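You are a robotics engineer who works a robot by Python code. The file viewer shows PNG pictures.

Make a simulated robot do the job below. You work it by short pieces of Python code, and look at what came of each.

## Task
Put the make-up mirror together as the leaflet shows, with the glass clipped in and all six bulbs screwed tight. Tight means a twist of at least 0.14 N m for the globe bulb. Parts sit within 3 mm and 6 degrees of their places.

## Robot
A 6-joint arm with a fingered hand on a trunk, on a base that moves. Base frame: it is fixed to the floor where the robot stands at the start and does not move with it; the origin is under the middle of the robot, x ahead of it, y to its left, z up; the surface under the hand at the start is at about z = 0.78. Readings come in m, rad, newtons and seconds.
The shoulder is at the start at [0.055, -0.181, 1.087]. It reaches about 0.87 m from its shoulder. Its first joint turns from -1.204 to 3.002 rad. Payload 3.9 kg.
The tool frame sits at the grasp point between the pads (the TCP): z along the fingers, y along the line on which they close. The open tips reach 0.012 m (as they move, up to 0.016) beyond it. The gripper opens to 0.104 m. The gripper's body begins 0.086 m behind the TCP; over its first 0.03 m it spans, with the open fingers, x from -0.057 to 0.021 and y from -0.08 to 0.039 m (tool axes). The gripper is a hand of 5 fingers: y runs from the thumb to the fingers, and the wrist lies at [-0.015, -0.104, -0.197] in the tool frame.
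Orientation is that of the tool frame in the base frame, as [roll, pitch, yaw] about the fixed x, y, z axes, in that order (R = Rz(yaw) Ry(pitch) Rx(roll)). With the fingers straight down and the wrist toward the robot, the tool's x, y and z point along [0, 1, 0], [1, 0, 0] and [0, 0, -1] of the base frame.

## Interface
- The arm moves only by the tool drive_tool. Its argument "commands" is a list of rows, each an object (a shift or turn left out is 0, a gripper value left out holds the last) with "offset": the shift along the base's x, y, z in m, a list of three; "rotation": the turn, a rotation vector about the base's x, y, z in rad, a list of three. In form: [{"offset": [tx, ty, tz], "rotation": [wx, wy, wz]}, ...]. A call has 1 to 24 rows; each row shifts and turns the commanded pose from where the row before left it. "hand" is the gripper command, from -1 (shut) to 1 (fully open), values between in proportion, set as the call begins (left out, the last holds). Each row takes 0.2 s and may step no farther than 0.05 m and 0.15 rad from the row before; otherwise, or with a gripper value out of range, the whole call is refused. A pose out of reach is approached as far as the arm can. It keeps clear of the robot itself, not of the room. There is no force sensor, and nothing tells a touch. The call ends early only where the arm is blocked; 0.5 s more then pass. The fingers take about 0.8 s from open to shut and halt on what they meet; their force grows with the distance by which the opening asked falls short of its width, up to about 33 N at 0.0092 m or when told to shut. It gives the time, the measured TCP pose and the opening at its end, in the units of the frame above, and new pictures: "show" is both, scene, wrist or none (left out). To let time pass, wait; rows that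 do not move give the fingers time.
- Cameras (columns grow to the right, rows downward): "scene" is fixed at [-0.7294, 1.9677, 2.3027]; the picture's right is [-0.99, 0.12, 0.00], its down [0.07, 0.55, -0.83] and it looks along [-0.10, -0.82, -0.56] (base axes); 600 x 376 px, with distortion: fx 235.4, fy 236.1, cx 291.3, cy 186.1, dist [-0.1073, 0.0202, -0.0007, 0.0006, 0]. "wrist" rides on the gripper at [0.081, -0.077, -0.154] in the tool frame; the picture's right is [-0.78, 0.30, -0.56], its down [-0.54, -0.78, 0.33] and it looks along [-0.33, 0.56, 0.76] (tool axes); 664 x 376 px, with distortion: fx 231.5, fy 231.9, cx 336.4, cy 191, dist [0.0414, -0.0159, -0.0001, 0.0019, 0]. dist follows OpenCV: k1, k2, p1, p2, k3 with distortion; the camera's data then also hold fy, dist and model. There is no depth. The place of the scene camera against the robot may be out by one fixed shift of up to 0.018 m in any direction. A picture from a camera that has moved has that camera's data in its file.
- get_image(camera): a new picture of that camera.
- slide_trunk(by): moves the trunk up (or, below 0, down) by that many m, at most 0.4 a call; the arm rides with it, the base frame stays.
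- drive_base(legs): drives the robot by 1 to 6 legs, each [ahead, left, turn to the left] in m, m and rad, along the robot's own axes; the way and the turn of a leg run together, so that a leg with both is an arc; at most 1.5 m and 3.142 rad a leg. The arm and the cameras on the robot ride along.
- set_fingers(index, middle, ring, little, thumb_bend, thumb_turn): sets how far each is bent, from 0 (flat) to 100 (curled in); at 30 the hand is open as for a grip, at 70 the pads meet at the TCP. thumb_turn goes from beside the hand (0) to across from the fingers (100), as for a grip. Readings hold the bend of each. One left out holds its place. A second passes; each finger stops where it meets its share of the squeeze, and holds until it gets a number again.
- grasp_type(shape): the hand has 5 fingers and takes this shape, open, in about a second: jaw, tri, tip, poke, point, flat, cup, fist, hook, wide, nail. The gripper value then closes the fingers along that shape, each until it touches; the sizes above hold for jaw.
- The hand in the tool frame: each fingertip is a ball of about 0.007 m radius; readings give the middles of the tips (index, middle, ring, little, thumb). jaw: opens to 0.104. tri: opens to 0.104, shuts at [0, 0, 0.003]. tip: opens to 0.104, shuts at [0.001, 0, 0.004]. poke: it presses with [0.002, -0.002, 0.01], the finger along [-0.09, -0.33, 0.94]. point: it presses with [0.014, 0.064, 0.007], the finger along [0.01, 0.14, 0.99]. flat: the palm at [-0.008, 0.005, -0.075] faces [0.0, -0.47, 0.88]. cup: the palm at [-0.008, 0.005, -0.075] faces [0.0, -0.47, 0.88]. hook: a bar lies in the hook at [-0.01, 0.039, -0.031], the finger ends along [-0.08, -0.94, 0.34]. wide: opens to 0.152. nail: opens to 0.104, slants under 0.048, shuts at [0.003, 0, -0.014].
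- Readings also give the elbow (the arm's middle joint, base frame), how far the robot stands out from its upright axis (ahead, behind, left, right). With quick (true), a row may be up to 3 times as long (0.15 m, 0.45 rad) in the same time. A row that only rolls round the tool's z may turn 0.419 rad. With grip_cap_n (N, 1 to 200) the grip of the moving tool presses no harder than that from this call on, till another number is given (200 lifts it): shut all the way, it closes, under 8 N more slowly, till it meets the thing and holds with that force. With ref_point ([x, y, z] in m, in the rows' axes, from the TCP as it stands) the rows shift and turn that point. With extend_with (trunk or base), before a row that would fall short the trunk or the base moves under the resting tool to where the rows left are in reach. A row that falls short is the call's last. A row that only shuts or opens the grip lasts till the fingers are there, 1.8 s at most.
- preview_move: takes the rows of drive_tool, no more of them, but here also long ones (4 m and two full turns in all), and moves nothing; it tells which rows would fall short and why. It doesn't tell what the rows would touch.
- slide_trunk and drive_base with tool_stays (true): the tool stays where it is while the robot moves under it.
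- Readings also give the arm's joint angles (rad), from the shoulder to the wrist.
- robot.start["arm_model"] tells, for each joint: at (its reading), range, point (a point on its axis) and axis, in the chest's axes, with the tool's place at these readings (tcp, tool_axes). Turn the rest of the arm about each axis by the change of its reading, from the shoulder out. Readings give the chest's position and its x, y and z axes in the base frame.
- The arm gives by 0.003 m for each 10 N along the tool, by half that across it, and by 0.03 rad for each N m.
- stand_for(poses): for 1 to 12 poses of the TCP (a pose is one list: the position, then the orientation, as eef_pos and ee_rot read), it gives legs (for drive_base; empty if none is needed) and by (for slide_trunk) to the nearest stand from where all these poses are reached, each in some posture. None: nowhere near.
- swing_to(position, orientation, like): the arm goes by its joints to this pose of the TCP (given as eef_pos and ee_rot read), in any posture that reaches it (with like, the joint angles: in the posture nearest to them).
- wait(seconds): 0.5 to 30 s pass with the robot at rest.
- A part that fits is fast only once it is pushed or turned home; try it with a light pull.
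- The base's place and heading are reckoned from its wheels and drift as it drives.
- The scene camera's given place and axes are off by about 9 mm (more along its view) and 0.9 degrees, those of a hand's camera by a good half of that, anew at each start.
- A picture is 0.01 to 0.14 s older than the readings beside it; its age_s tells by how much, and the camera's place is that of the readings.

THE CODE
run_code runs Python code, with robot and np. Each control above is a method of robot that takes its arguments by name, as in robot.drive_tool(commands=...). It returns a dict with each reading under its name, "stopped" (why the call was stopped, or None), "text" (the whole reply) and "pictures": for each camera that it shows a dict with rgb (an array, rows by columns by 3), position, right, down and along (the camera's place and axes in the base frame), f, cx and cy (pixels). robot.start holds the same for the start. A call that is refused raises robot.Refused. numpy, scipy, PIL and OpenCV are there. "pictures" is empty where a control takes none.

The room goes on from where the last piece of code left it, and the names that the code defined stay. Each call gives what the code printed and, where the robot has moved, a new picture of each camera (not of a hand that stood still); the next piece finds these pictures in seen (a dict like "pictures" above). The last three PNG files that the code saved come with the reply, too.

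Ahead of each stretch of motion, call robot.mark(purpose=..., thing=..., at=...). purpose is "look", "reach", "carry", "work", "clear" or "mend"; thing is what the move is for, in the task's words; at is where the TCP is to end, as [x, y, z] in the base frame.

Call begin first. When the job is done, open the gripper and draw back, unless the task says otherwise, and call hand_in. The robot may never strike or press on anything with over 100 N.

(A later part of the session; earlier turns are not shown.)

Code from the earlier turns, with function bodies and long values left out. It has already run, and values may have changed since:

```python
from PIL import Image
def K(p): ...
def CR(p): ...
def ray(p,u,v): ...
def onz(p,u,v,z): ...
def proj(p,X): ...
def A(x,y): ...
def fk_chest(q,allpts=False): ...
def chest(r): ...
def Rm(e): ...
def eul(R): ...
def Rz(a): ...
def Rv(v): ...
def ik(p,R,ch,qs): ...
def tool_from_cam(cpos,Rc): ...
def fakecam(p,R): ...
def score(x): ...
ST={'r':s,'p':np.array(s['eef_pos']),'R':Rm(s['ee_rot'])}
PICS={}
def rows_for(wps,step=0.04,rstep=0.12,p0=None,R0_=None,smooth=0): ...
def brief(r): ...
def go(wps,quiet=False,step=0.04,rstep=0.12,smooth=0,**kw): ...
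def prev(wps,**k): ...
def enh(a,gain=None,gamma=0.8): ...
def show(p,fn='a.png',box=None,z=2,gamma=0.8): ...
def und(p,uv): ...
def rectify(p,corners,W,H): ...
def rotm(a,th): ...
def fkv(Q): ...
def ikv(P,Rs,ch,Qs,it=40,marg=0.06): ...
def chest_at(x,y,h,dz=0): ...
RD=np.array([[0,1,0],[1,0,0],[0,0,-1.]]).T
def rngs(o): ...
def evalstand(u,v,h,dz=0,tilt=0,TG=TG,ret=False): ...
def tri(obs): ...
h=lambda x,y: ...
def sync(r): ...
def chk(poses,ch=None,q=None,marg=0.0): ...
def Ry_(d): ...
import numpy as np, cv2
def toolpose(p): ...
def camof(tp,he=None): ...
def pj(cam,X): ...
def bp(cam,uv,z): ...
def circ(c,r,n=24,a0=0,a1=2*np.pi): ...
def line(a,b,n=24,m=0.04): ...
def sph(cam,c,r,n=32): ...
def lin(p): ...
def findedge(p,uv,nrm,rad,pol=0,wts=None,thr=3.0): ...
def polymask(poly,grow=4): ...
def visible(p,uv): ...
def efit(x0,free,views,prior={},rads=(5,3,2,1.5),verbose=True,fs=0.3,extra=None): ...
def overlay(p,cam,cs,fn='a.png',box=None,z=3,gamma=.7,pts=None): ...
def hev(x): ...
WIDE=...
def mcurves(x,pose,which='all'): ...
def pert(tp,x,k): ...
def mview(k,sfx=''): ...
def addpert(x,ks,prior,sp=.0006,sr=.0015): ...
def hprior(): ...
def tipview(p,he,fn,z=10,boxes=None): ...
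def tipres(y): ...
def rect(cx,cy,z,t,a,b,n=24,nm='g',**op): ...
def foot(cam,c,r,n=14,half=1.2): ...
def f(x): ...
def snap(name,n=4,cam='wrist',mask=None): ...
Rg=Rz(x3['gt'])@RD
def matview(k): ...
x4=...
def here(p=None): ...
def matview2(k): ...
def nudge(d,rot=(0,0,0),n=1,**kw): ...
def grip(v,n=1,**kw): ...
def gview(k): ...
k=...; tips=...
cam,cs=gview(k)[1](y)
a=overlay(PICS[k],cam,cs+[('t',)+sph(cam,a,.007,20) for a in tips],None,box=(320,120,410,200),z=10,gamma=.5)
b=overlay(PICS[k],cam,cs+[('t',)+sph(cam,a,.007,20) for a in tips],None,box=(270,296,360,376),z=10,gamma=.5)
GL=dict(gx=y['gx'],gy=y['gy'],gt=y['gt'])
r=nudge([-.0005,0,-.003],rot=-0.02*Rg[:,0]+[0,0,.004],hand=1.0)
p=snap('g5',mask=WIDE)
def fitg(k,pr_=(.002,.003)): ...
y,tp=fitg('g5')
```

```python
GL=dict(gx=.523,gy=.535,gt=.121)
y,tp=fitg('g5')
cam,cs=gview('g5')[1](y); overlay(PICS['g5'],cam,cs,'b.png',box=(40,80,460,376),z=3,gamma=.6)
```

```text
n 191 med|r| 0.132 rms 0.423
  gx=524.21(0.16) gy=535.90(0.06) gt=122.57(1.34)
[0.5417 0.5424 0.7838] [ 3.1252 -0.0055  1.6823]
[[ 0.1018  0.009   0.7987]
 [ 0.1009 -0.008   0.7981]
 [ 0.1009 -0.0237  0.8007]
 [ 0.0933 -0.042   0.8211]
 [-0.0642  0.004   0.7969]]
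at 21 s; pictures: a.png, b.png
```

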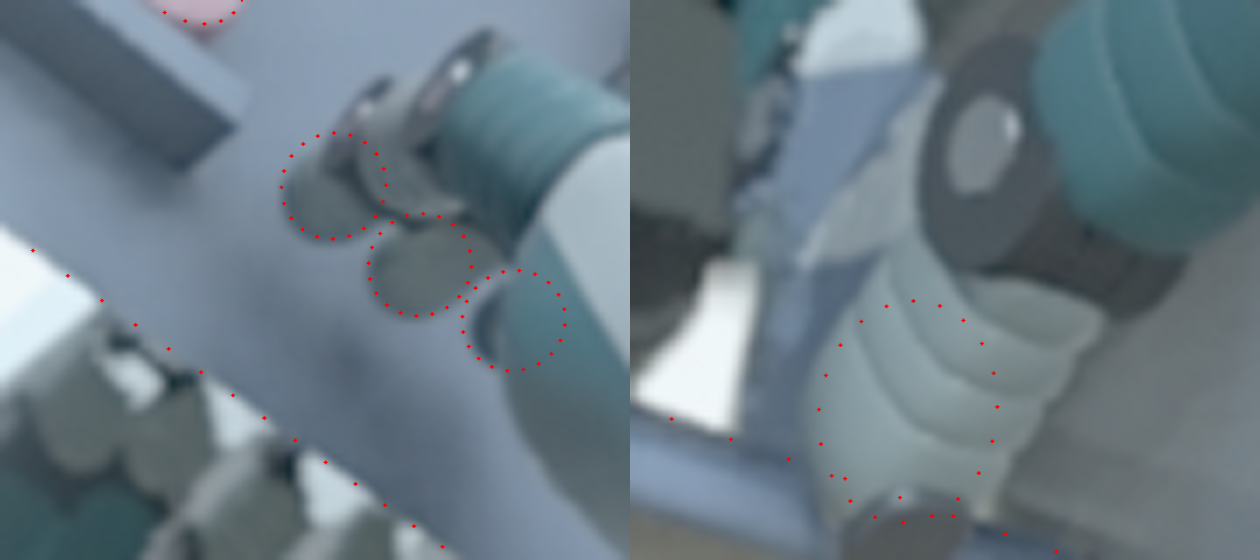

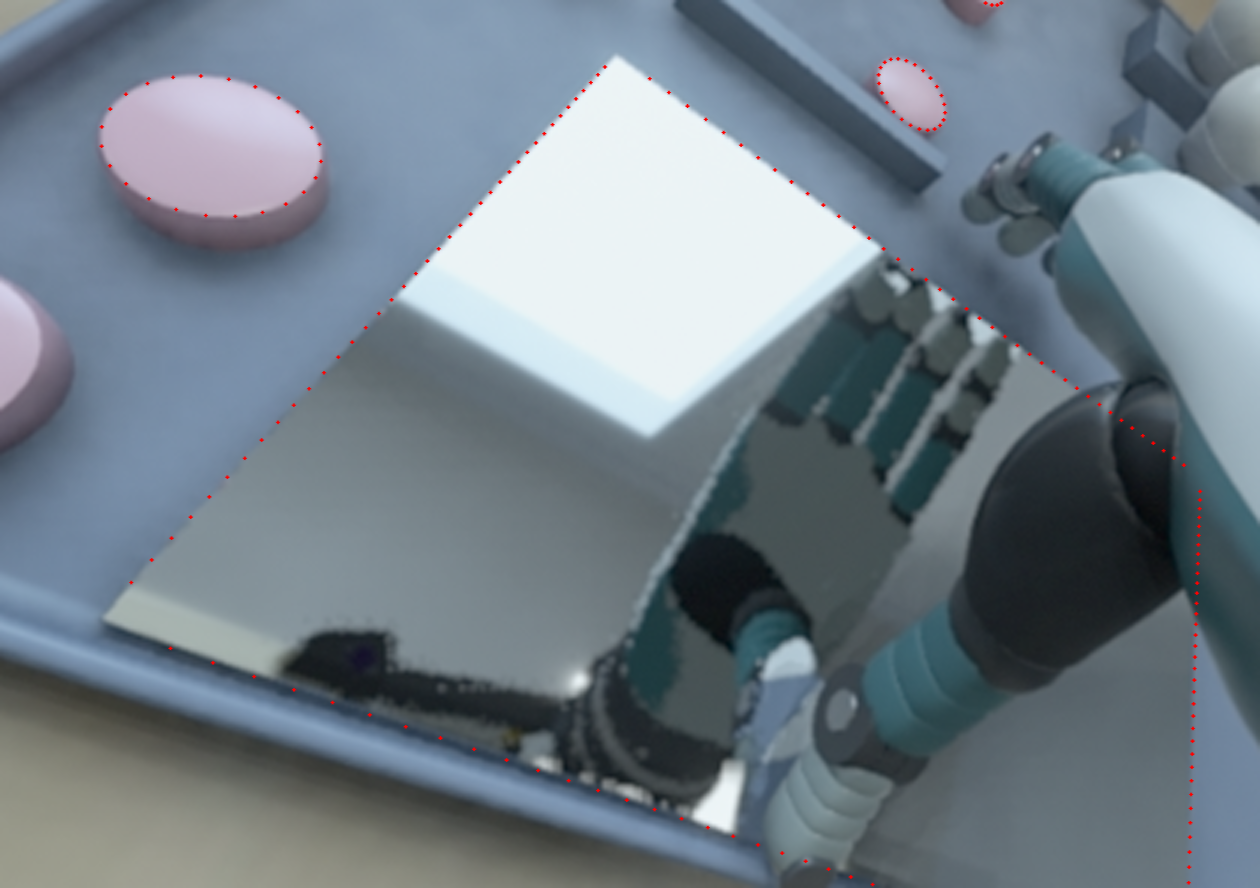

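```python
ST['p'],ST['R']=tp
def about(p,R,pt_tool,rv):
    c=p+R@pt_tool; R2=Rv(rv)@R; return c-R2@pt_tool,R2
th_=np.array([-0.001,-0.0825,-0.0146]); ug=Rz(.118)@[1,0,0]; vg=Rz(.118)@[0,1,0]
p1,R1=about(*tp,th_,-0.04*vg); p1=p1+[0,0,-.006]-0.003*vg
r=go([(p1,R1,.004)])
r=go([(p1+0.021*ug,R1,.004)])
p=snap('g6',mask=WIDE); print(r['fingertips'])
GL=dict(gx=.54,gy=.538,gt=.121)
y,tp=fitg('g6')
```

```text
t 21.8 pos [0.5382, 0.5376, 0.7828] rot [3.083, 0.001, 1.693] gap 0.1519 q [0.159, -0.016, 0.0, 1.85, -0.012, -1.255, -0.01] stopped None
  err mm [-4.3264 -1.8932  1.6846] rad [-0.0065 -0.003   0.0104]
t 23.4 pos [0.5566, 0.5401, 0.7826] rot [3.088, 0.001, 1.692] gap 0.1519 q [0.218, -0.017, 0.0, 1.775, -0.017, -1.243, -0.007] stopped None
  err mm [-6.7804 -1.8654  1.4846] rad [-0.007   0.002   0.0095]
g6 5 tcp [0.5573 0.542  0.7809] err mm [-6.0584  0.0831 -0.2154] rot err [-0.0034  0.0036  0.0064]
[[0.0057, 0.0838, -0.0135], [-0.0113, 0.0831, -0.013], [-0.0265, 0.0838, -0.017], [-0.0449, 0.0757, -0.0351], [-0.0005, -0.0834, -0.0159]]
n 107 med|r| 0.254 rms 0.766
  gx=539.67(0.16) gy=536.08(0.06) gt=115.14(1.51)
[0.558  0.5434 0.7749] [ 3.0912 -0.0026  1.6894]
[[ 0.1021  0.0111  0.7926]
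 [ 0.1014 -0.0059  0.792 ]
 [ 0.102  -0.0211  0.796 ]
 [ 0.0931 -0.0396  0.8137]
 [-0.065   0.0043  0.7866]]
at 23 s; pictures: scene, wrist, a.png
```

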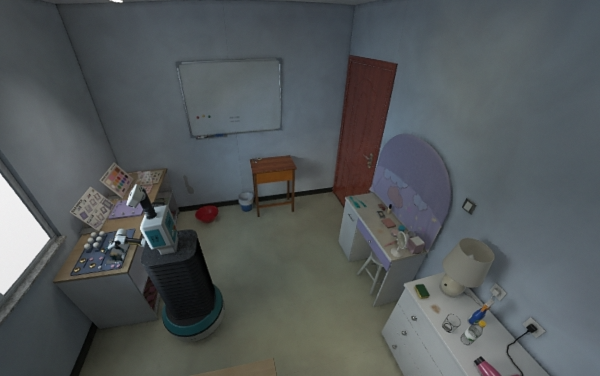

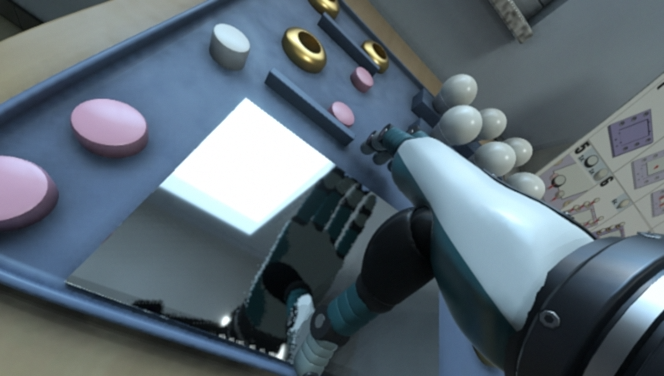

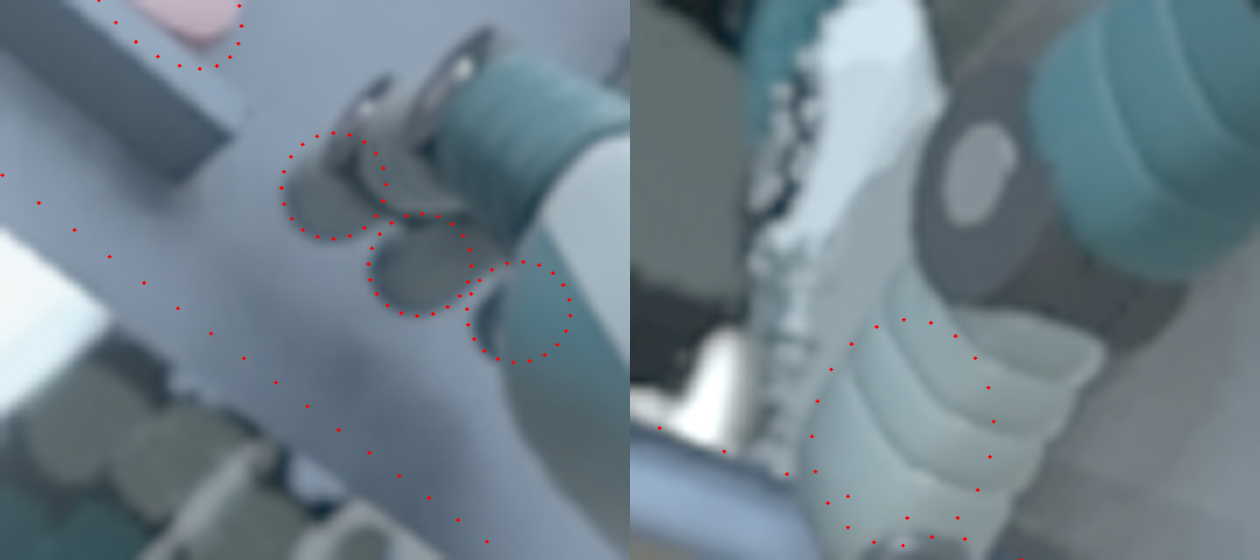

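```python
MC=np.array([.65,.5,0])
def mv(x,P): return (np.array(P)-MC)@Rz(x['dt']).T+MC+[x['dx'],x['dy'],0]
def cview(k,glass=False):
    p=PICS[k]; tp=toolpose(p)
    def f(x):
        cam=camof(pert(tp,x,k),hev(x)); cs=[]
        for c in '123': cs.append(('c'+c,)+circ(mv(x,[x[f'c{c}x'],x[f'c{c}y'],x['cz']]),x['cr'])+(dict(pol=-1),))
        cs.append(('n',)+circ(mv(x,[x['nx'],x['ny'],x['nz']]),x['nr'])+(dict(pol=-1),))
        if glass:
            g=rect(x['gx'],x['gy'],x['gz'],x['gt'],.07,.1148,40); cs+=[g[0],g[1][:3]+(dict(w=.4),),g[2],g[3]]
        return cam,cs
    return p,f
for k,d0,g0 in(('g3',0,.5384),('g4',0,.533),('g5',0,.522),('g6',.013,.535)):
    y=efit(dict(x4,dx=d0,dy=0.,dt=0.,gx=g0,gy=.536,gt=.12),['dx','dy','dt'],[cview(k)],rads=(6,4,2))
    y=efit(y,['gx','gy','gt'],[cview(k,True)],rads=(6,4,2))
cam,cs=cview('g6',True)[1](y); overlay(PICS['g6'],cam,cs,'b.png',box=(0,0,460,376),z=3,gamma=.6)
q=snap('sc2',n=8,cam='scene')
Image.fromarray(np.hstack([show(PICS[k],'c.png',box=(50,215,150,290),z=8) for k in('sc1','sc2')])).save('c.png')
```

```text
n 96 med|r| 0.153 rms 0.244
  dx=0.66(0.18) dy=0.95(0.12) dt=-0.43(0.99)
n 199 med|r| 0.138 rms 0.261
  gx=539.10(0.12) gy=538.19(0.06) gt=114.94(1.32)
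n 96 med|r| 0.226 rms 0.309
  dx=-1.88(0.24) dy=-1.04(0.14) dt=4.90(1.30)
n 190 med|r| 0.263 rms 0.586
  gx=532.12(0.19) gy=535.16(0.06) gt=123.49(1.67)
n 96 med|r| 0.21 rms 0.26
  dx=-2.83(0.24) dy=-0.31(0.14) dt=5.75(1.21)
n 190 med|r| 0.238 rms 0.411
  gx=520.54(0.20) gy=534.95(0.06) gt=127.56(1.56)
n 96 med|r| 0.379 rms 0.489
  dx=13.26(0.27) dy=-1.00(0.18) dt=-7.66(1.39)
n 193 med|r| 0.298 rms 0.722
  gx=537.24(0.14) gy=536.02(0.06) gt=114.31(1.57)
at 23 s; pictures: b.png, c.png
```

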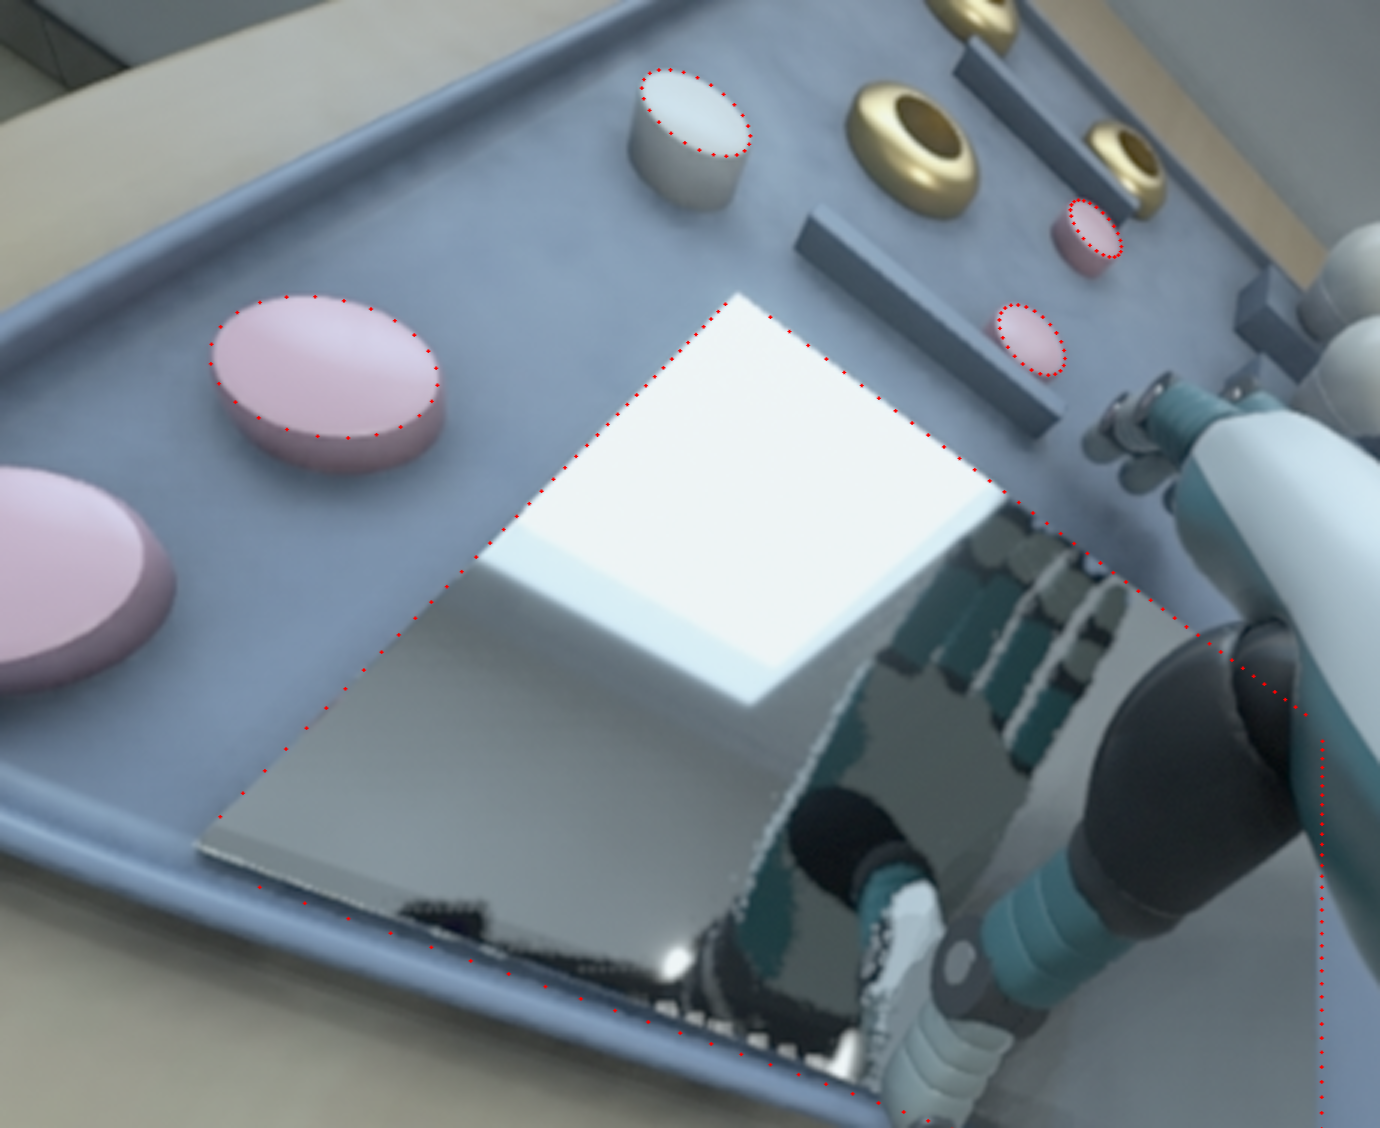

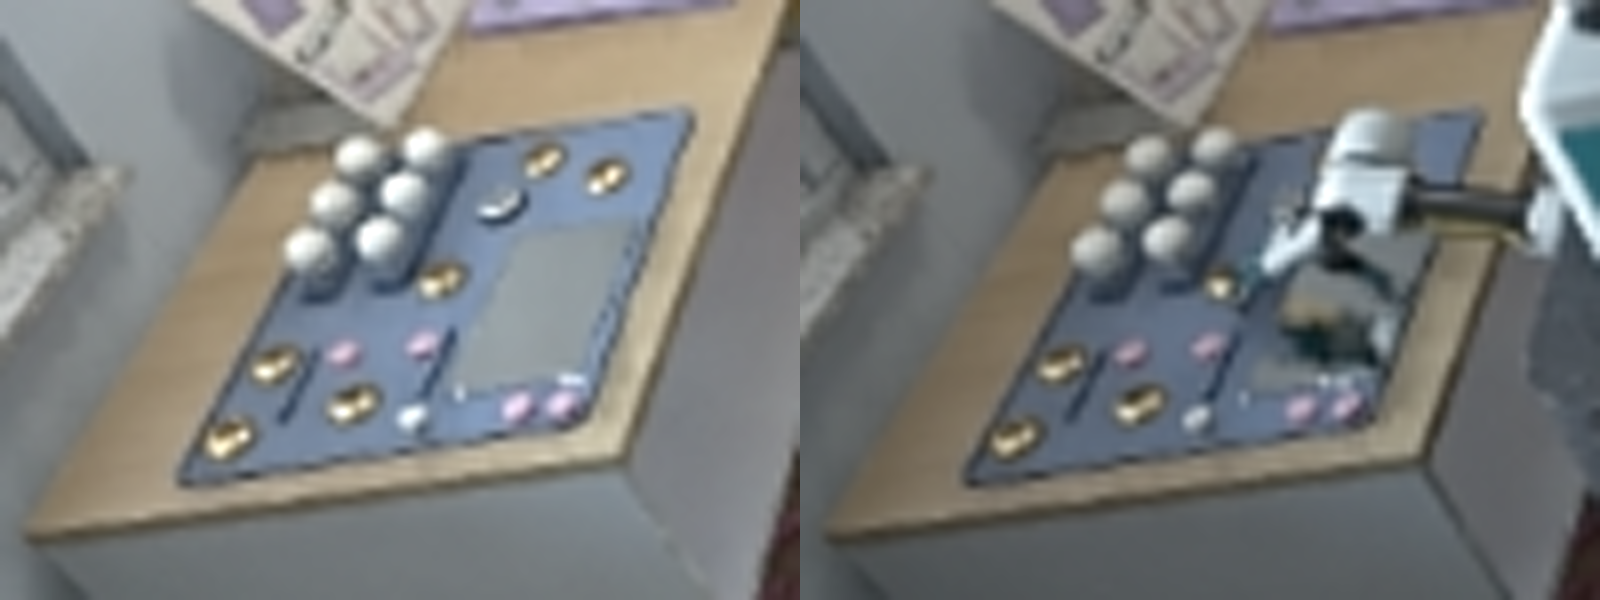

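```python
Y6=y
pm,Rm_=toolpose(PICS['g6']); p2,R2=about(pm,Rm_,th_,0.058*vg)
nudge(p2-pm-0.002*ug,rot=0.058*vg,n=2)
r=nudge([0,0,.003],hand=0.86); print(r['fingertips'])
def both(k,d0,g0):
    y=efit(dict(x4,dx=d0,dy=-.001,dt=0.,gx=g0,gy=.536,gt=.118),['dx','dy','dt'],[cview(k)],rads=(7,4,2))
    y=efit(y,['gx','gy','gt'],[cview(k,True)],rads=(7,4,2))
    tp=toolpose(PICS[k]); tips=tp[0]+np.array(PICS[k]['r']['fingertips'])@tp[1].T; print((tips-[y['gx'],y['gy'],0])@Rz(y['gt']))
    cam,cs=cview(k,True)[1](y); overlay(PICS[k],cam,cs+[('t',)+sph(cam,a,.007,20) for a in tips],'a.png',box=(0,0,460,376),z=3,gamma=.6); return y
p=snap('g7',mask=WIDE); y=both('g7',.008,.538)
```

```text
t 24.2 pos [0.5561, 0.5399, 0.7786] rot [-3.139, 0.004, 1.688] gap 0.1519 q [0.244, -0.021, 0.0, 1.747, -0.023, -1.297, -0.009] stopped None
t 24.8 pos [0.5566, 0.5399, 0.781] rot [3.135, 0.004, 1.693] gap 0.1468 q [0.239, -0.019, 0.0, 1.759, -0.019, -1.295, -0.01] stopped None
[[0.0058, 0.0768, -0.0089], [-0.0114, 0.0801, -0.0101], [-0.0274, 0.0794, -0.0129], [-0.0439, 0.0709, -0.031], [-0.0006, -0.0819, -0.0136]]
g7 5 tcp [0.5547 0.54   0.7785] err mm [-5.9176 -1.5936 -0.7693] rot err [-0.0055 -0.0065  0.009 ]
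n 86 med|r| 0.618 rms 0.899
  dx=10.53(0.36) dy=-2.57(0.19) dt=-9.71(1.65)
n 169 med|r| 0.38 rms 0.859
  gx=536.01(0.15) gy=534.45(0.06) gt=114.82(1.33)
[[ 0.096   0.0097  0.7878]
 [ 0.0994 -0.0075  0.789 ]
 [ 0.0988 -0.0235  0.7918]
 [ 0.0903 -0.0401  0.8099]
 [-0.0627  0.0024  0.7918]]
at 25 s; pictures: scene, wrist, a.png
```

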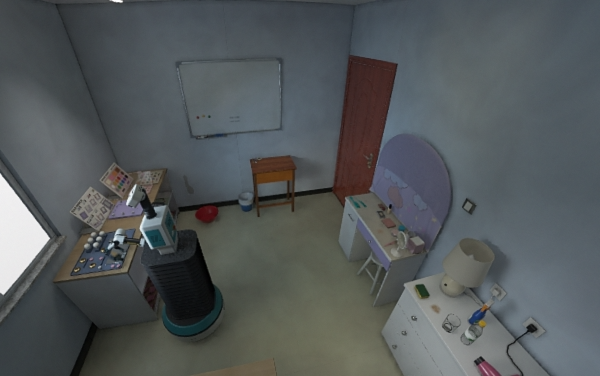

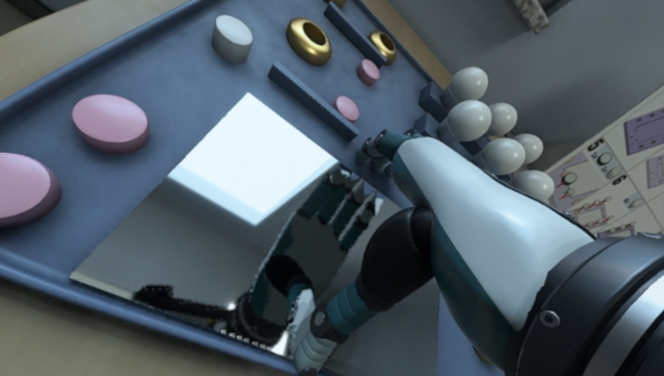

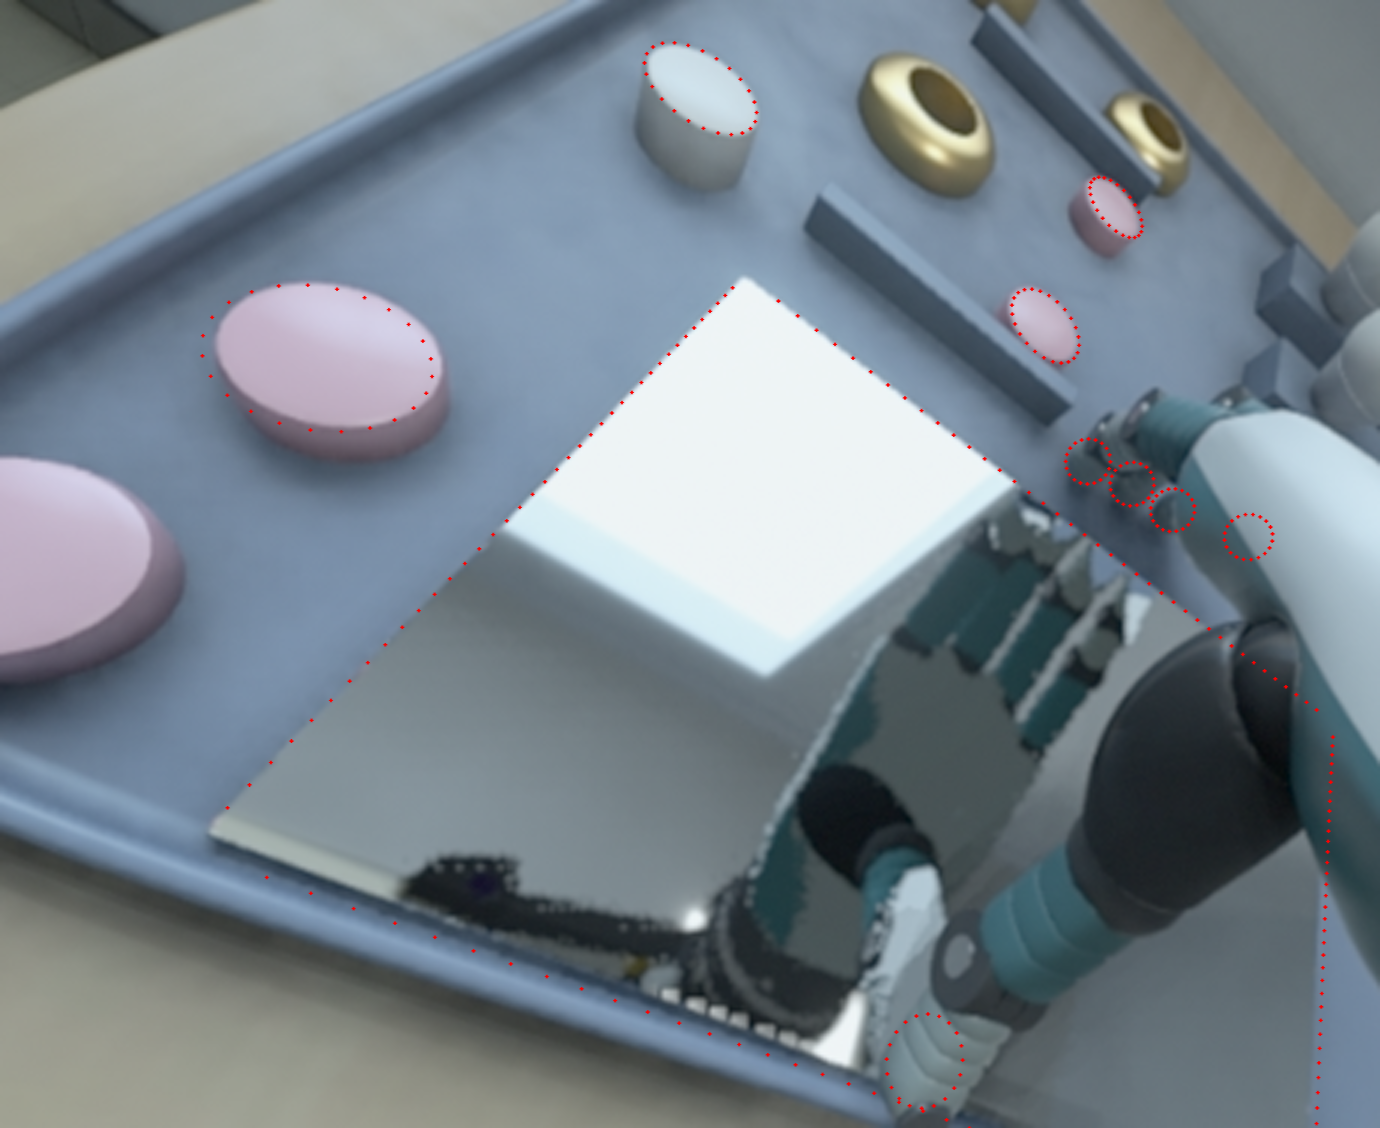

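```python
r=robot.wait(seconds=0.5); ST['r']=r; brief(r); print(r['fingertips'],r['bend'], 'cmd',ST['p'],eul(ST['R']))
p=snap('g8',n=8,mask=WIDE)
def rel(k,d0,g0,show_=True):
    # hand pose in the mat's own (start) frame, then glass in that frame
    x=dict(x4,dx=0.,dy=0.,dt=0.,gx=g0,gy=.536,gt=.12); pp={}; f=addpert(x,[k],pp,.0015,.004); x[k+'_0']=-d0
    pp[k+'_0']=(-d0,.02); pp[k+'_1']=(0,.01); pp[k+'_5']=(0,.02)
    y=efit(x,f,[cview(k)],prior=pp,rads=(7,5,3,2),verbose=False)
    def gv(x):
        cam,cs=cview(k,True)[1](x); cs[5]=cs[5][:3]+(dict(w=.01),); return cam,cs
    y=efit(y,['gx','gy','gt'],[(PICS[k],gv)],rads=(7,4,2))
    tp=pert(toolpose(PICS[k]),y,k); print(k,'hand in mat frame',tp[0],eul(tp[1]))
    tips=tp[0]+np.array(PICS[k]['r']['fingertips'])@tp[1].T; print((tips-[y['gx'],y['gy'],0])@Rz(y['gt']))
    if show_:
        cam,cs=gv(y); overlay(PICS[k],cam,cs+[('t',)+sph(cam,a,.007,20) for a in tips],'a.png',box=(0,0,460,376),z=3,gamma=.6)
    return y
for k,d0,g0 in(('g4',-.002,.534),('g5',-.003,.524),('g6',.013,.525),('g8',.011,.525)): y=rel(k,d0,g0)
show(p,'b.png',box=(240,280,370,376),z=10,gamma=.5)
```

```text
t 25.3 pos [0.5523, 0.5406, 0.7838] rot [-3.134, 0.005, 1.692] gap 0.1431 q [0.251, -0.017, 0.0, 1.759, -0.019, -1.321, -0.009] stopped None
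[[0.0056, 0.0731, -0.0062], [-0.0112, 0.0771, -0.0089], [-0.0274, 0.0794, -0.0129], [-0.0439, 0.0709, -0.031], [0.0002, -0.0791, -0.0106]] [22.0, 20.0, 16.0, 9.0, 0.0, 100.0] cmd [0.5607 0.5416 0.7793] [-3.1399 -0.0054  1.6822]
g8 9 tcp [0.5543 0.542  0.7826] err mm [-6.3657  0.3363  3.3148] rot err [-0.007   0.0043  0.0065]
n 196 med|r| 0.127 rms 0.603
  gx=533.57(0.19) gy=536.45(0.06) gt=120.97(1.70)
g4 hand in mat frame [0.5394 0.5415 0.7862] [-3.1332  0.0015  1.6807]
[[ 0.0759  0.0101  0.7906]
 [ 0.0783 -0.0074  0.7909]
 [ 0.0762 -0.0231  0.7916]
 [ 0.0693 -0.0395  0.8084]
 [-0.0667  0.005   0.7936]]
n 190 med|r| 0.143 rms 0.61
  gx=523.96(0.14) gy=535.89(0.06) gt=122.62(1.37)
g5 hand in mat frame [0.5417 0.5425 0.7837] [ 3.1245 -0.0058  1.6817]
[[ 0.102   0.009   0.7986]
 [ 0.1011 -0.008   0.798 ]
 [ 0.1011 -0.0237  0.8006]
 [ 0.0934 -0.042   0.821 ]
 [-0.064   0.004   0.7968]]
n 189 med|r| 0.135 rms 0.477
  gx=524.01(0.16) gy=535.94(0.06) gt=121.76(1.39)
g6 hand in mat frame [0.5431 0.5418 0.7818] [ 3.0895 -0.0032  1.6969]
[[ 0.1026  0.0095  0.7997]
 [ 0.1021 -0.0075  0.7991]
 [ 0.1026 -0.0227  0.8031]
 [ 0.0937 -0.0412  0.8207]
 [-0.0644  0.0026  0.7934]]
n 189 med|r| 0.13 rms 0.554
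  gx=523.96(0.14) gy=535.92(0.06) gt=122.41(1.41)
g8 hand in mat frame [0.54   0.5406 0.783 ] [-3.1344  0.0007  1.6967]
[[ 0.0896  0.0085  0.7887]
 [ 0.0937 -0.0082  0.7913]
 [ 0.0961 -0.0244  0.7953]
 [ 0.0878 -0.041   0.8135]
 [-0.0625  0.0026  0.7942]]
at 25 s; pictures: scene, wrist, a.png, b.png
```

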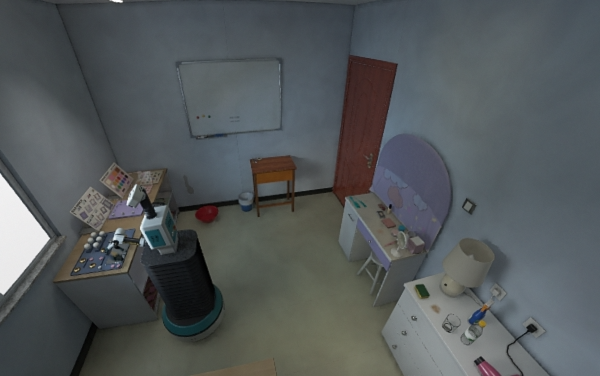

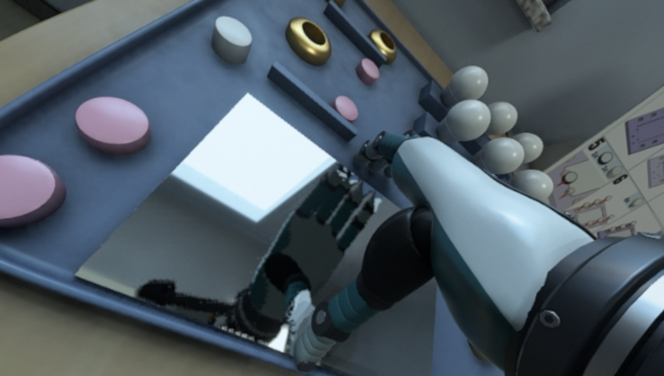

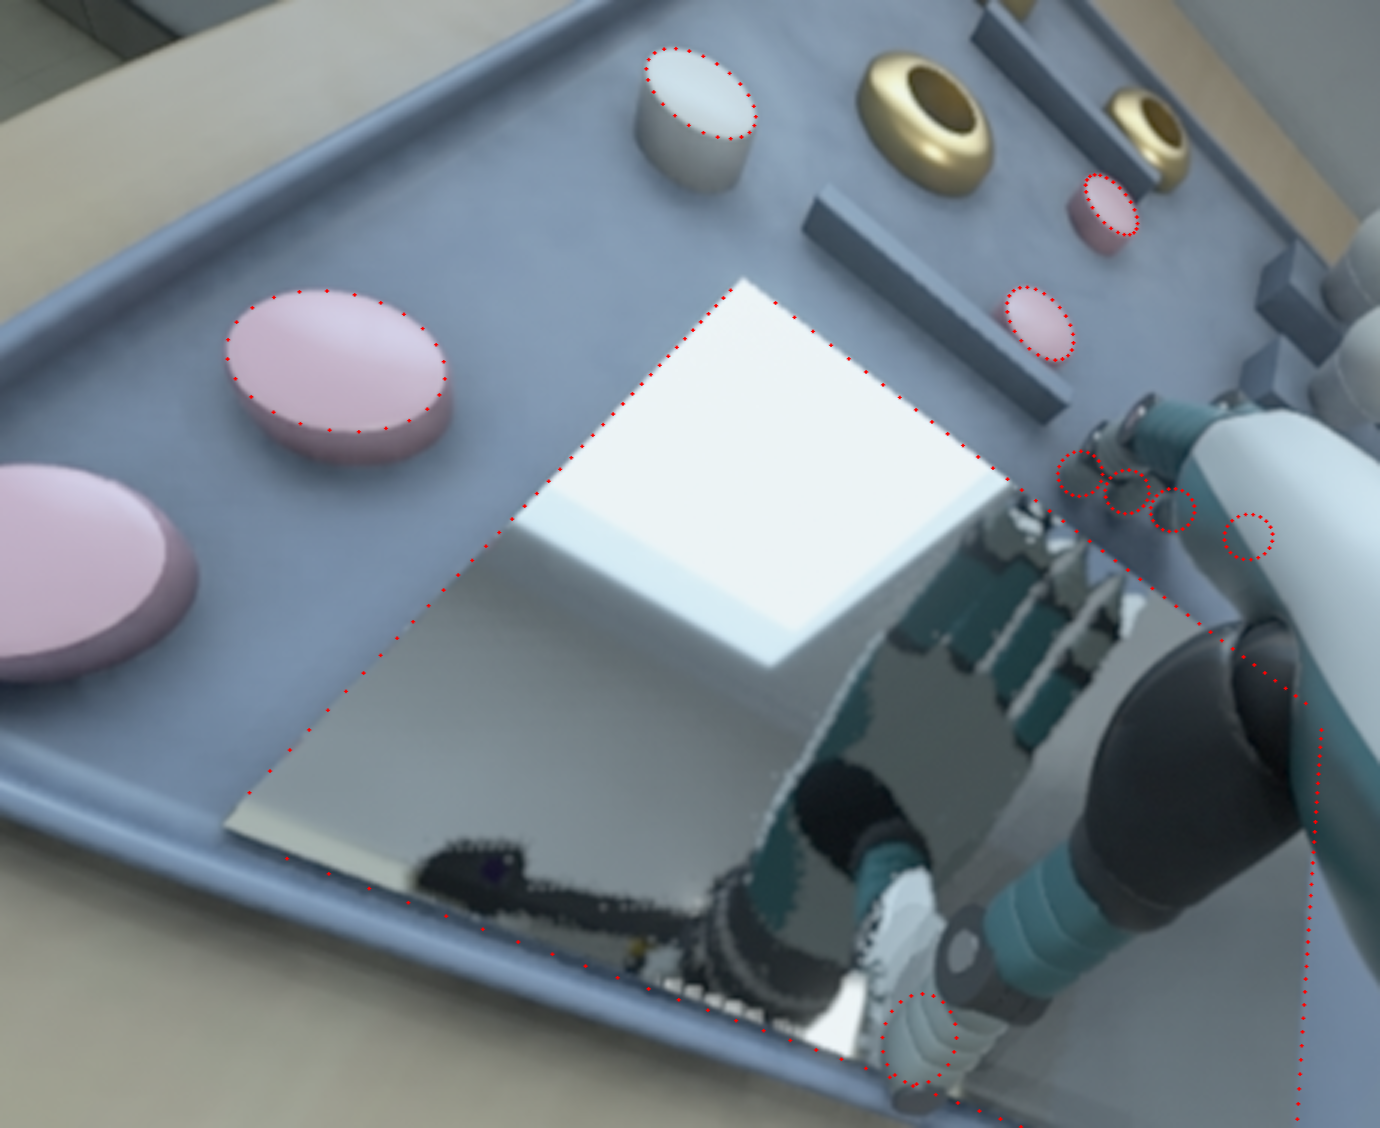

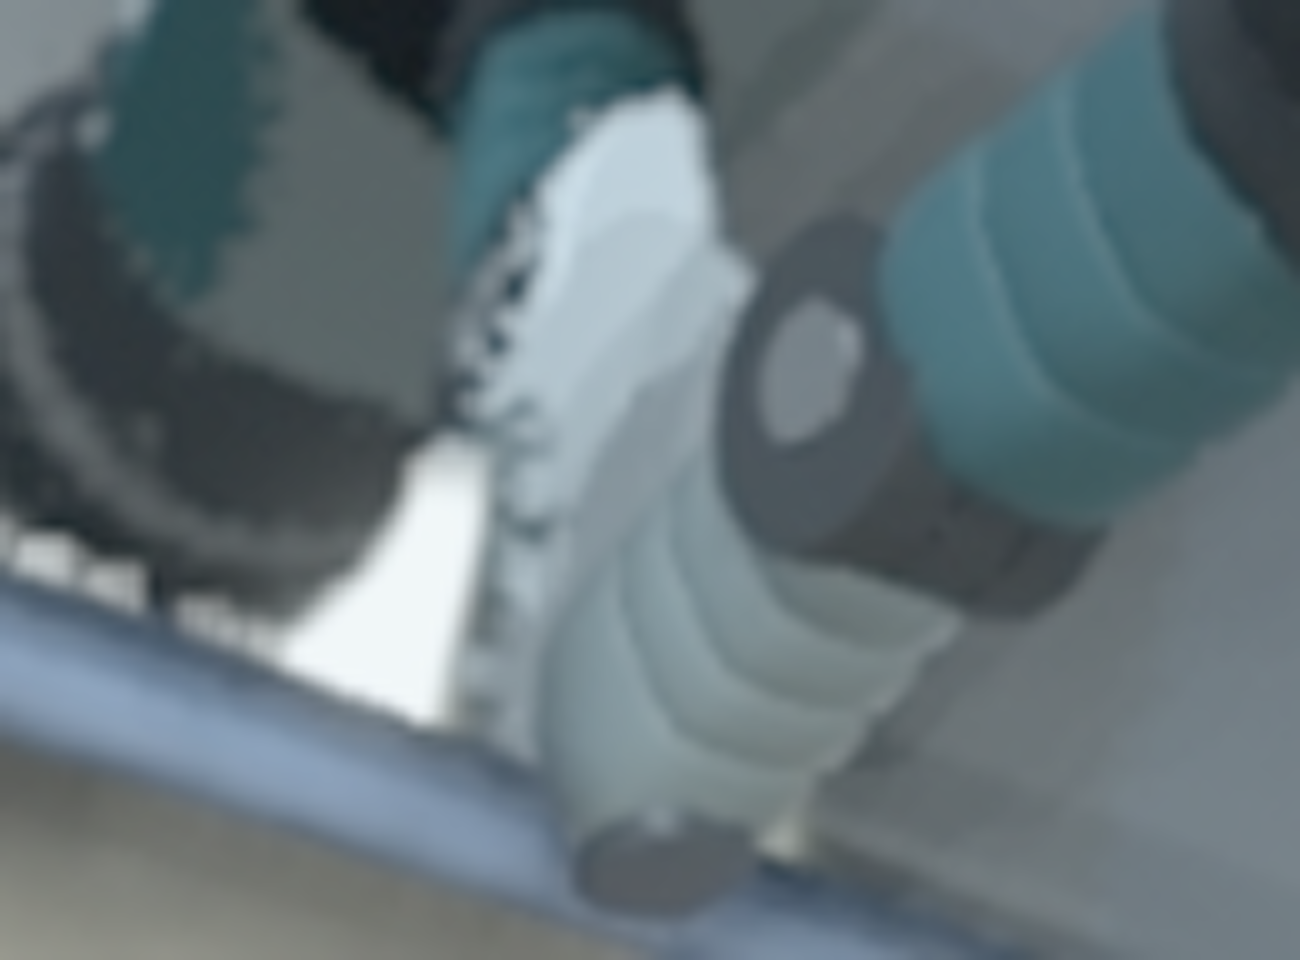

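```python
Y8=y
cam=camof(pert(toolpose(PICS['g1']),x4,'g1'))
RINGS0={k:bp(cam,[uv],.793)[0] for k,uv in dict(r2=(325,273),r1=(362,236),r3=(288,154),r5=(199,70),r4=(276.5,68.5),r6=(228.5,25.5)).items()}
G=np.array([y['gx'],y['gy'],0]); RG_=Rz(y['gt'])
for k,v in RINGS0.items(): print(k,v,(v-G)@RG_)
print('mag',(bp(cam,[(334.5,201.5)],.795)[0]-G)@RG_)
Gw=G+[.0135,.001,0]; ug,vg=RG_[:,0],RG_[:,1]
Rp=Rv(-0.12*ug)@Rv(0.12*vg)@Rz(y['gt'])@RD
ix=np.array([0.0060,0.0830,-0.0138])
tipw=Gw+RG_@[0.053,-0.128,0]
Pp=tipw+[0,0,.805]-Rp@ix
print(((Pp+np.array(PICS['g5']['r']['fingertips'])@Rp.T)-Gw)@RG_)
chk([(Pp,Rp),(Pp-[0,0,.015],Rp),(Pp-[0,0,.015]+.03*ug+.02*vg,Rp)])
robot.mark(purpose='mend',thing='glass',at=Pp.round(3).tolist())
r=go([(ST['p']+[-.003,0,.012],ST['R'],.006),(ST['p']+[-.01,-.02,.04],ST['R']),(Pp+[0,0.02,.02],Rp),(Pp,Rp,.015)],hand=1.0)
p=snap('g9',mask=WIDE); show(p)
```

```text
r2 [0.548  0.3525 0.793 ] [ 0.0015 -0.185   0.793 ]
r1 [0.6356 0.318  0.793 ] [ 0.0842 -0.2299  0.793 ]
r3 [0.6673 0.4965 0.793 ] [ 0.1374 -0.0566  0.793 ]
r5 [0.6791 0.6593 0.793 ] [0.1691 0.1035 0.793 ]
r4 [0.7931 0.6025 0.793 ] [0.2752 0.0332 0.793 ]
r6 [0.7874 0.6943 0.793 ] [0.2808 0.125  0.793 ]
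mag [ 0.1102 -0.159   0.795 ]
[[ 0.0538 -0.1283  0.8046]
 [ 0.053  -0.1453  0.8063]
 [ 0.0535 -0.1605  0.8108]
 [ 0.0489 -0.1762  0.8341]
 [-0.1108 -0.1327  0.8262]]
[0.523 0.4   0.802] [ 0.18  0.4   0.    1.83  0.27 -1.42  0.05] OK
[0.523 0.4   0.787] [ 0.17  0.38  0.    1.8   0.26 -1.38  0.04] OK
[0.55  0.423 0.787] [ 0.27  0.28  0.    1.7   0.17 -1.39 -0.01] OK
t 27.7 pos [0.5175, 0.3973, 0.8006] rot [-3.028, 0.125, 1.7] gap 0.1516 q [0.147, 0.412, 0.0, 1.881, 0.272, -1.429, 0.065] stopped None
  err mm [-5.549  -2.4257 -1.3807] rad [-0.0042 -0.0069  0.0076]
g9 5 tcp [0.5174 0.3989 0.8006] err mm [-5.6082 -0.7924 -1.3954] rot err [ 0.0008 -0.0071  0.0051]
at 28 s; pictures: scene, wrist, a.png
```

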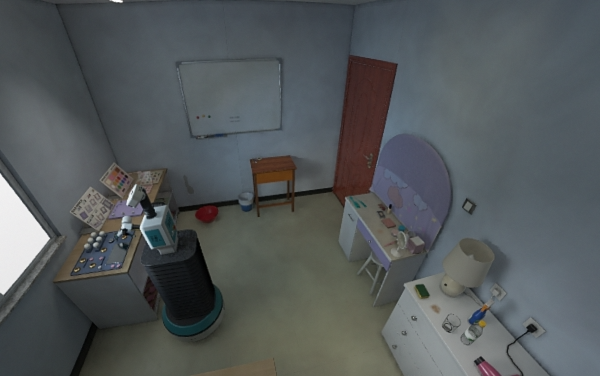

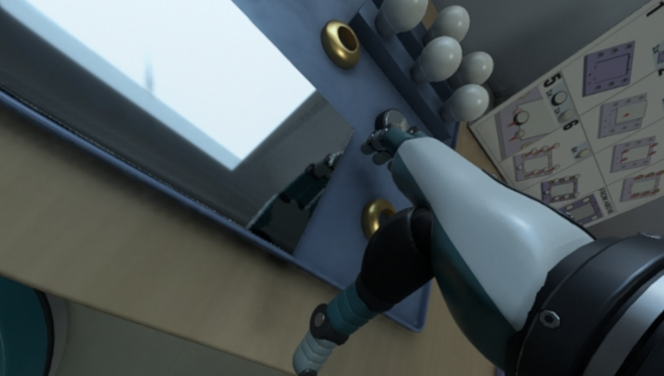

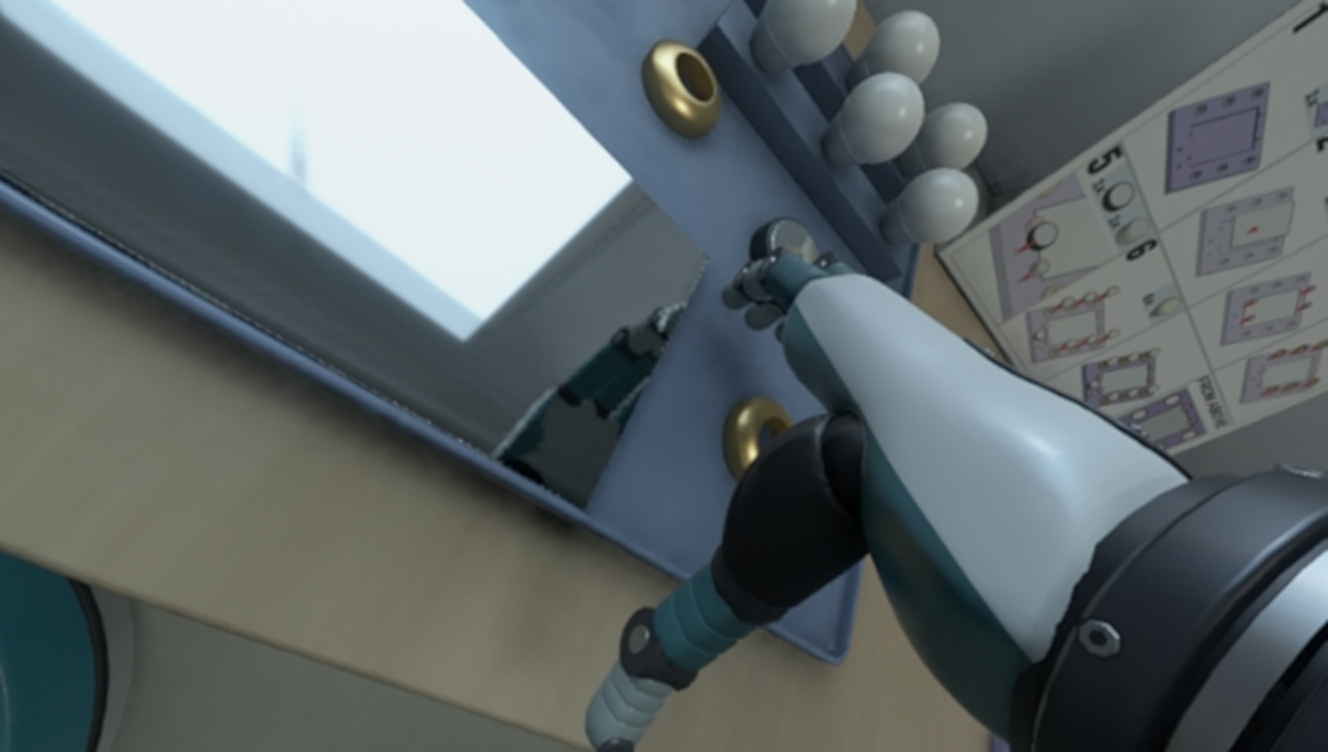

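```python
def gonly(k):
    p=PICS[k]; tp=toolpose(p)
    def f(x): 
        g=rect(x['gx'],x['gy'],x['gz'],x['gt'],.07,.1148,50); return camof(pert(tp,x,k),hev(x)),[g[0],g[1][:3]+(dict(w=.5),),g[2][:3]+(dict(wts=[-.7,0,.7],thr=1.5),),g[3]]
    return p,f
y=efit(dict(x4,gx=Gw[0],gy=Gw[1],gt=.115,gz=.7875),['gx','gy','gt'],[gonly('g9')],rads=(6,4,2))
y=efit(y,['gx','gy','gt','gz'],[gonly('g9')],rads=(3,2))
tp=toolpose(PICS['g9']); tips=tp[0]+np.array(r['fingertips'])@tp[1].T; print((tips-[y['gx'],y['gy'],0])@Rz(y['gt']))
cam,cs=gonly('g9')[1](y); overlay(PICS['g9'],cam,cs,box=(100,60,440,300),z=4,gamma=.55)
```

```text
n 116 med|r| 0.175 rms 0.716
  gx=537.86(0.15) gy=536.65(0.10) gt=111.66(1.98)
n 115 med|r| 0.167 rms 0.685
  gx=537.54(0.27) gy=536.79(0.15) gt=111.56(1.98) gz=787.87(0.30)
[[ 0.0491 -0.1266  0.8054]
 [ 0.0487 -0.1451  0.8049]
 [ 0.0497 -0.1586  0.8115]
 [ 0.047  -0.1754  0.8337]
 [-0.1165 -0.1332  0.8248]]
at 28 s; pictures: a.png
```

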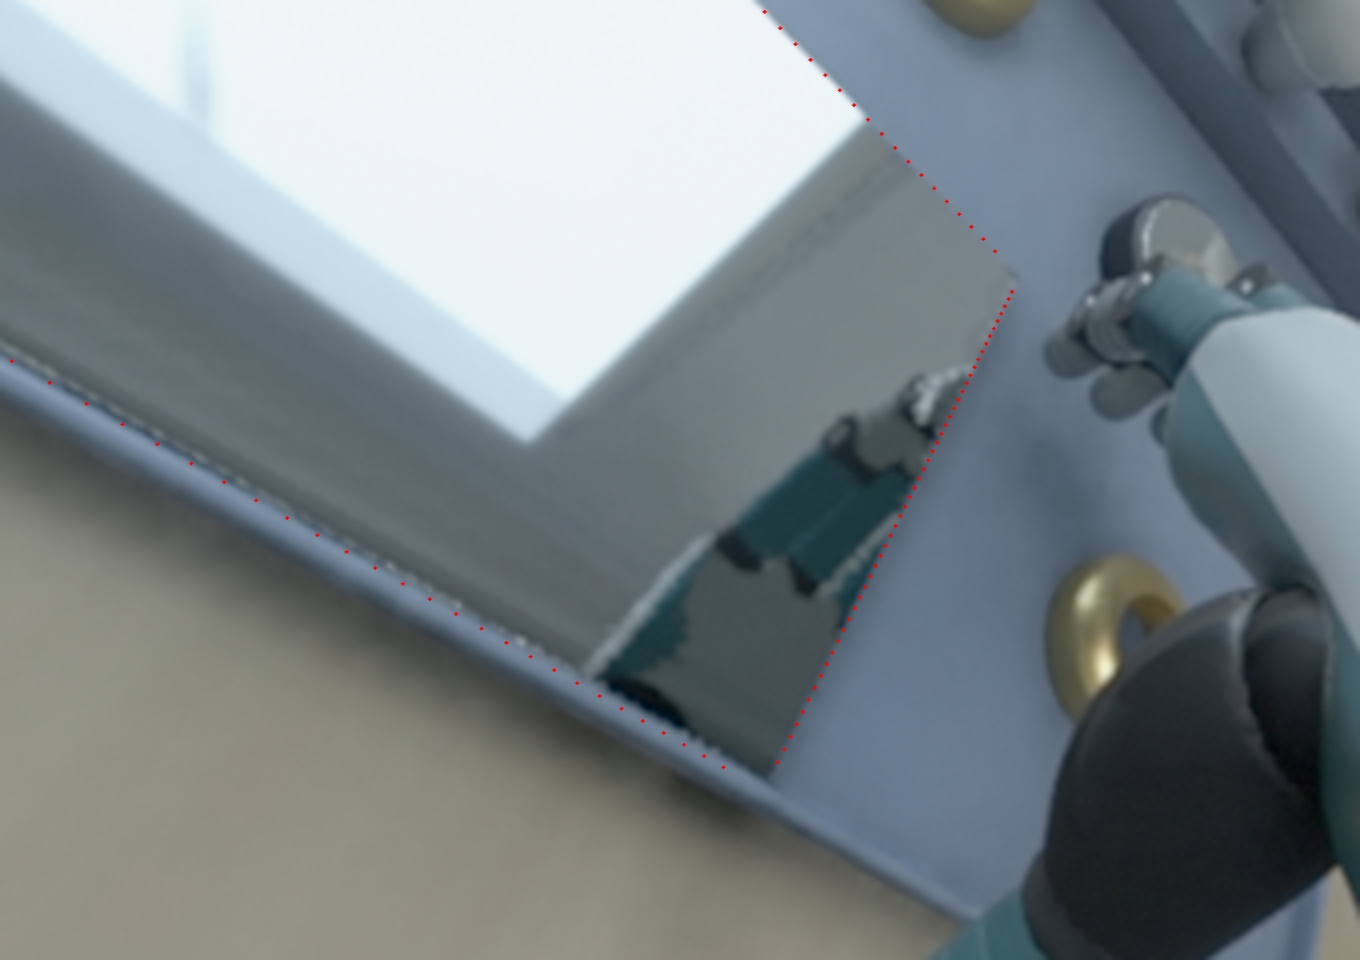

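```python
ug,vg=Rz(y['gt'])[:,0],Rz(y['gt'])[:,1]
P0=ST['p']+.004*ug+[0,0,-.0145]; P1=P0+.006*vg
robot.mark(purpose='mend',thing='glass',at=(P1+.027*ug+.018*vg).round(3).tolist())
r=go([(P0,Rp,.006),(P1,Rp,.003),(P1+.013*ug+.009*vg,Rp,.004),(P1+.027*ug+.0185*vg,Rp,.004)])
p=snap('g10',mask=WIDE); show(p)
```

```text
t 30.8 pos [0.5459, 0.4255, 0.7893] rot [-3.03, 0.125, 1.7] gap 0.1516 q [0.25, 0.272, 0.0, 1.754, 0.154, -1.41, -0.007] stopped None
  err mm [-5.2287 -2.0246  1.8193] rad [-0.0039 -0.0089  0.0078]
g10 5 tcp [0.5467 0.4275 0.7876] err mm [-4.4534 -0.0591  0.1018] rot err [ 0.0018 -0.0083  0.0035]
at 31 s; pictures: scene, wrist, a.png
```

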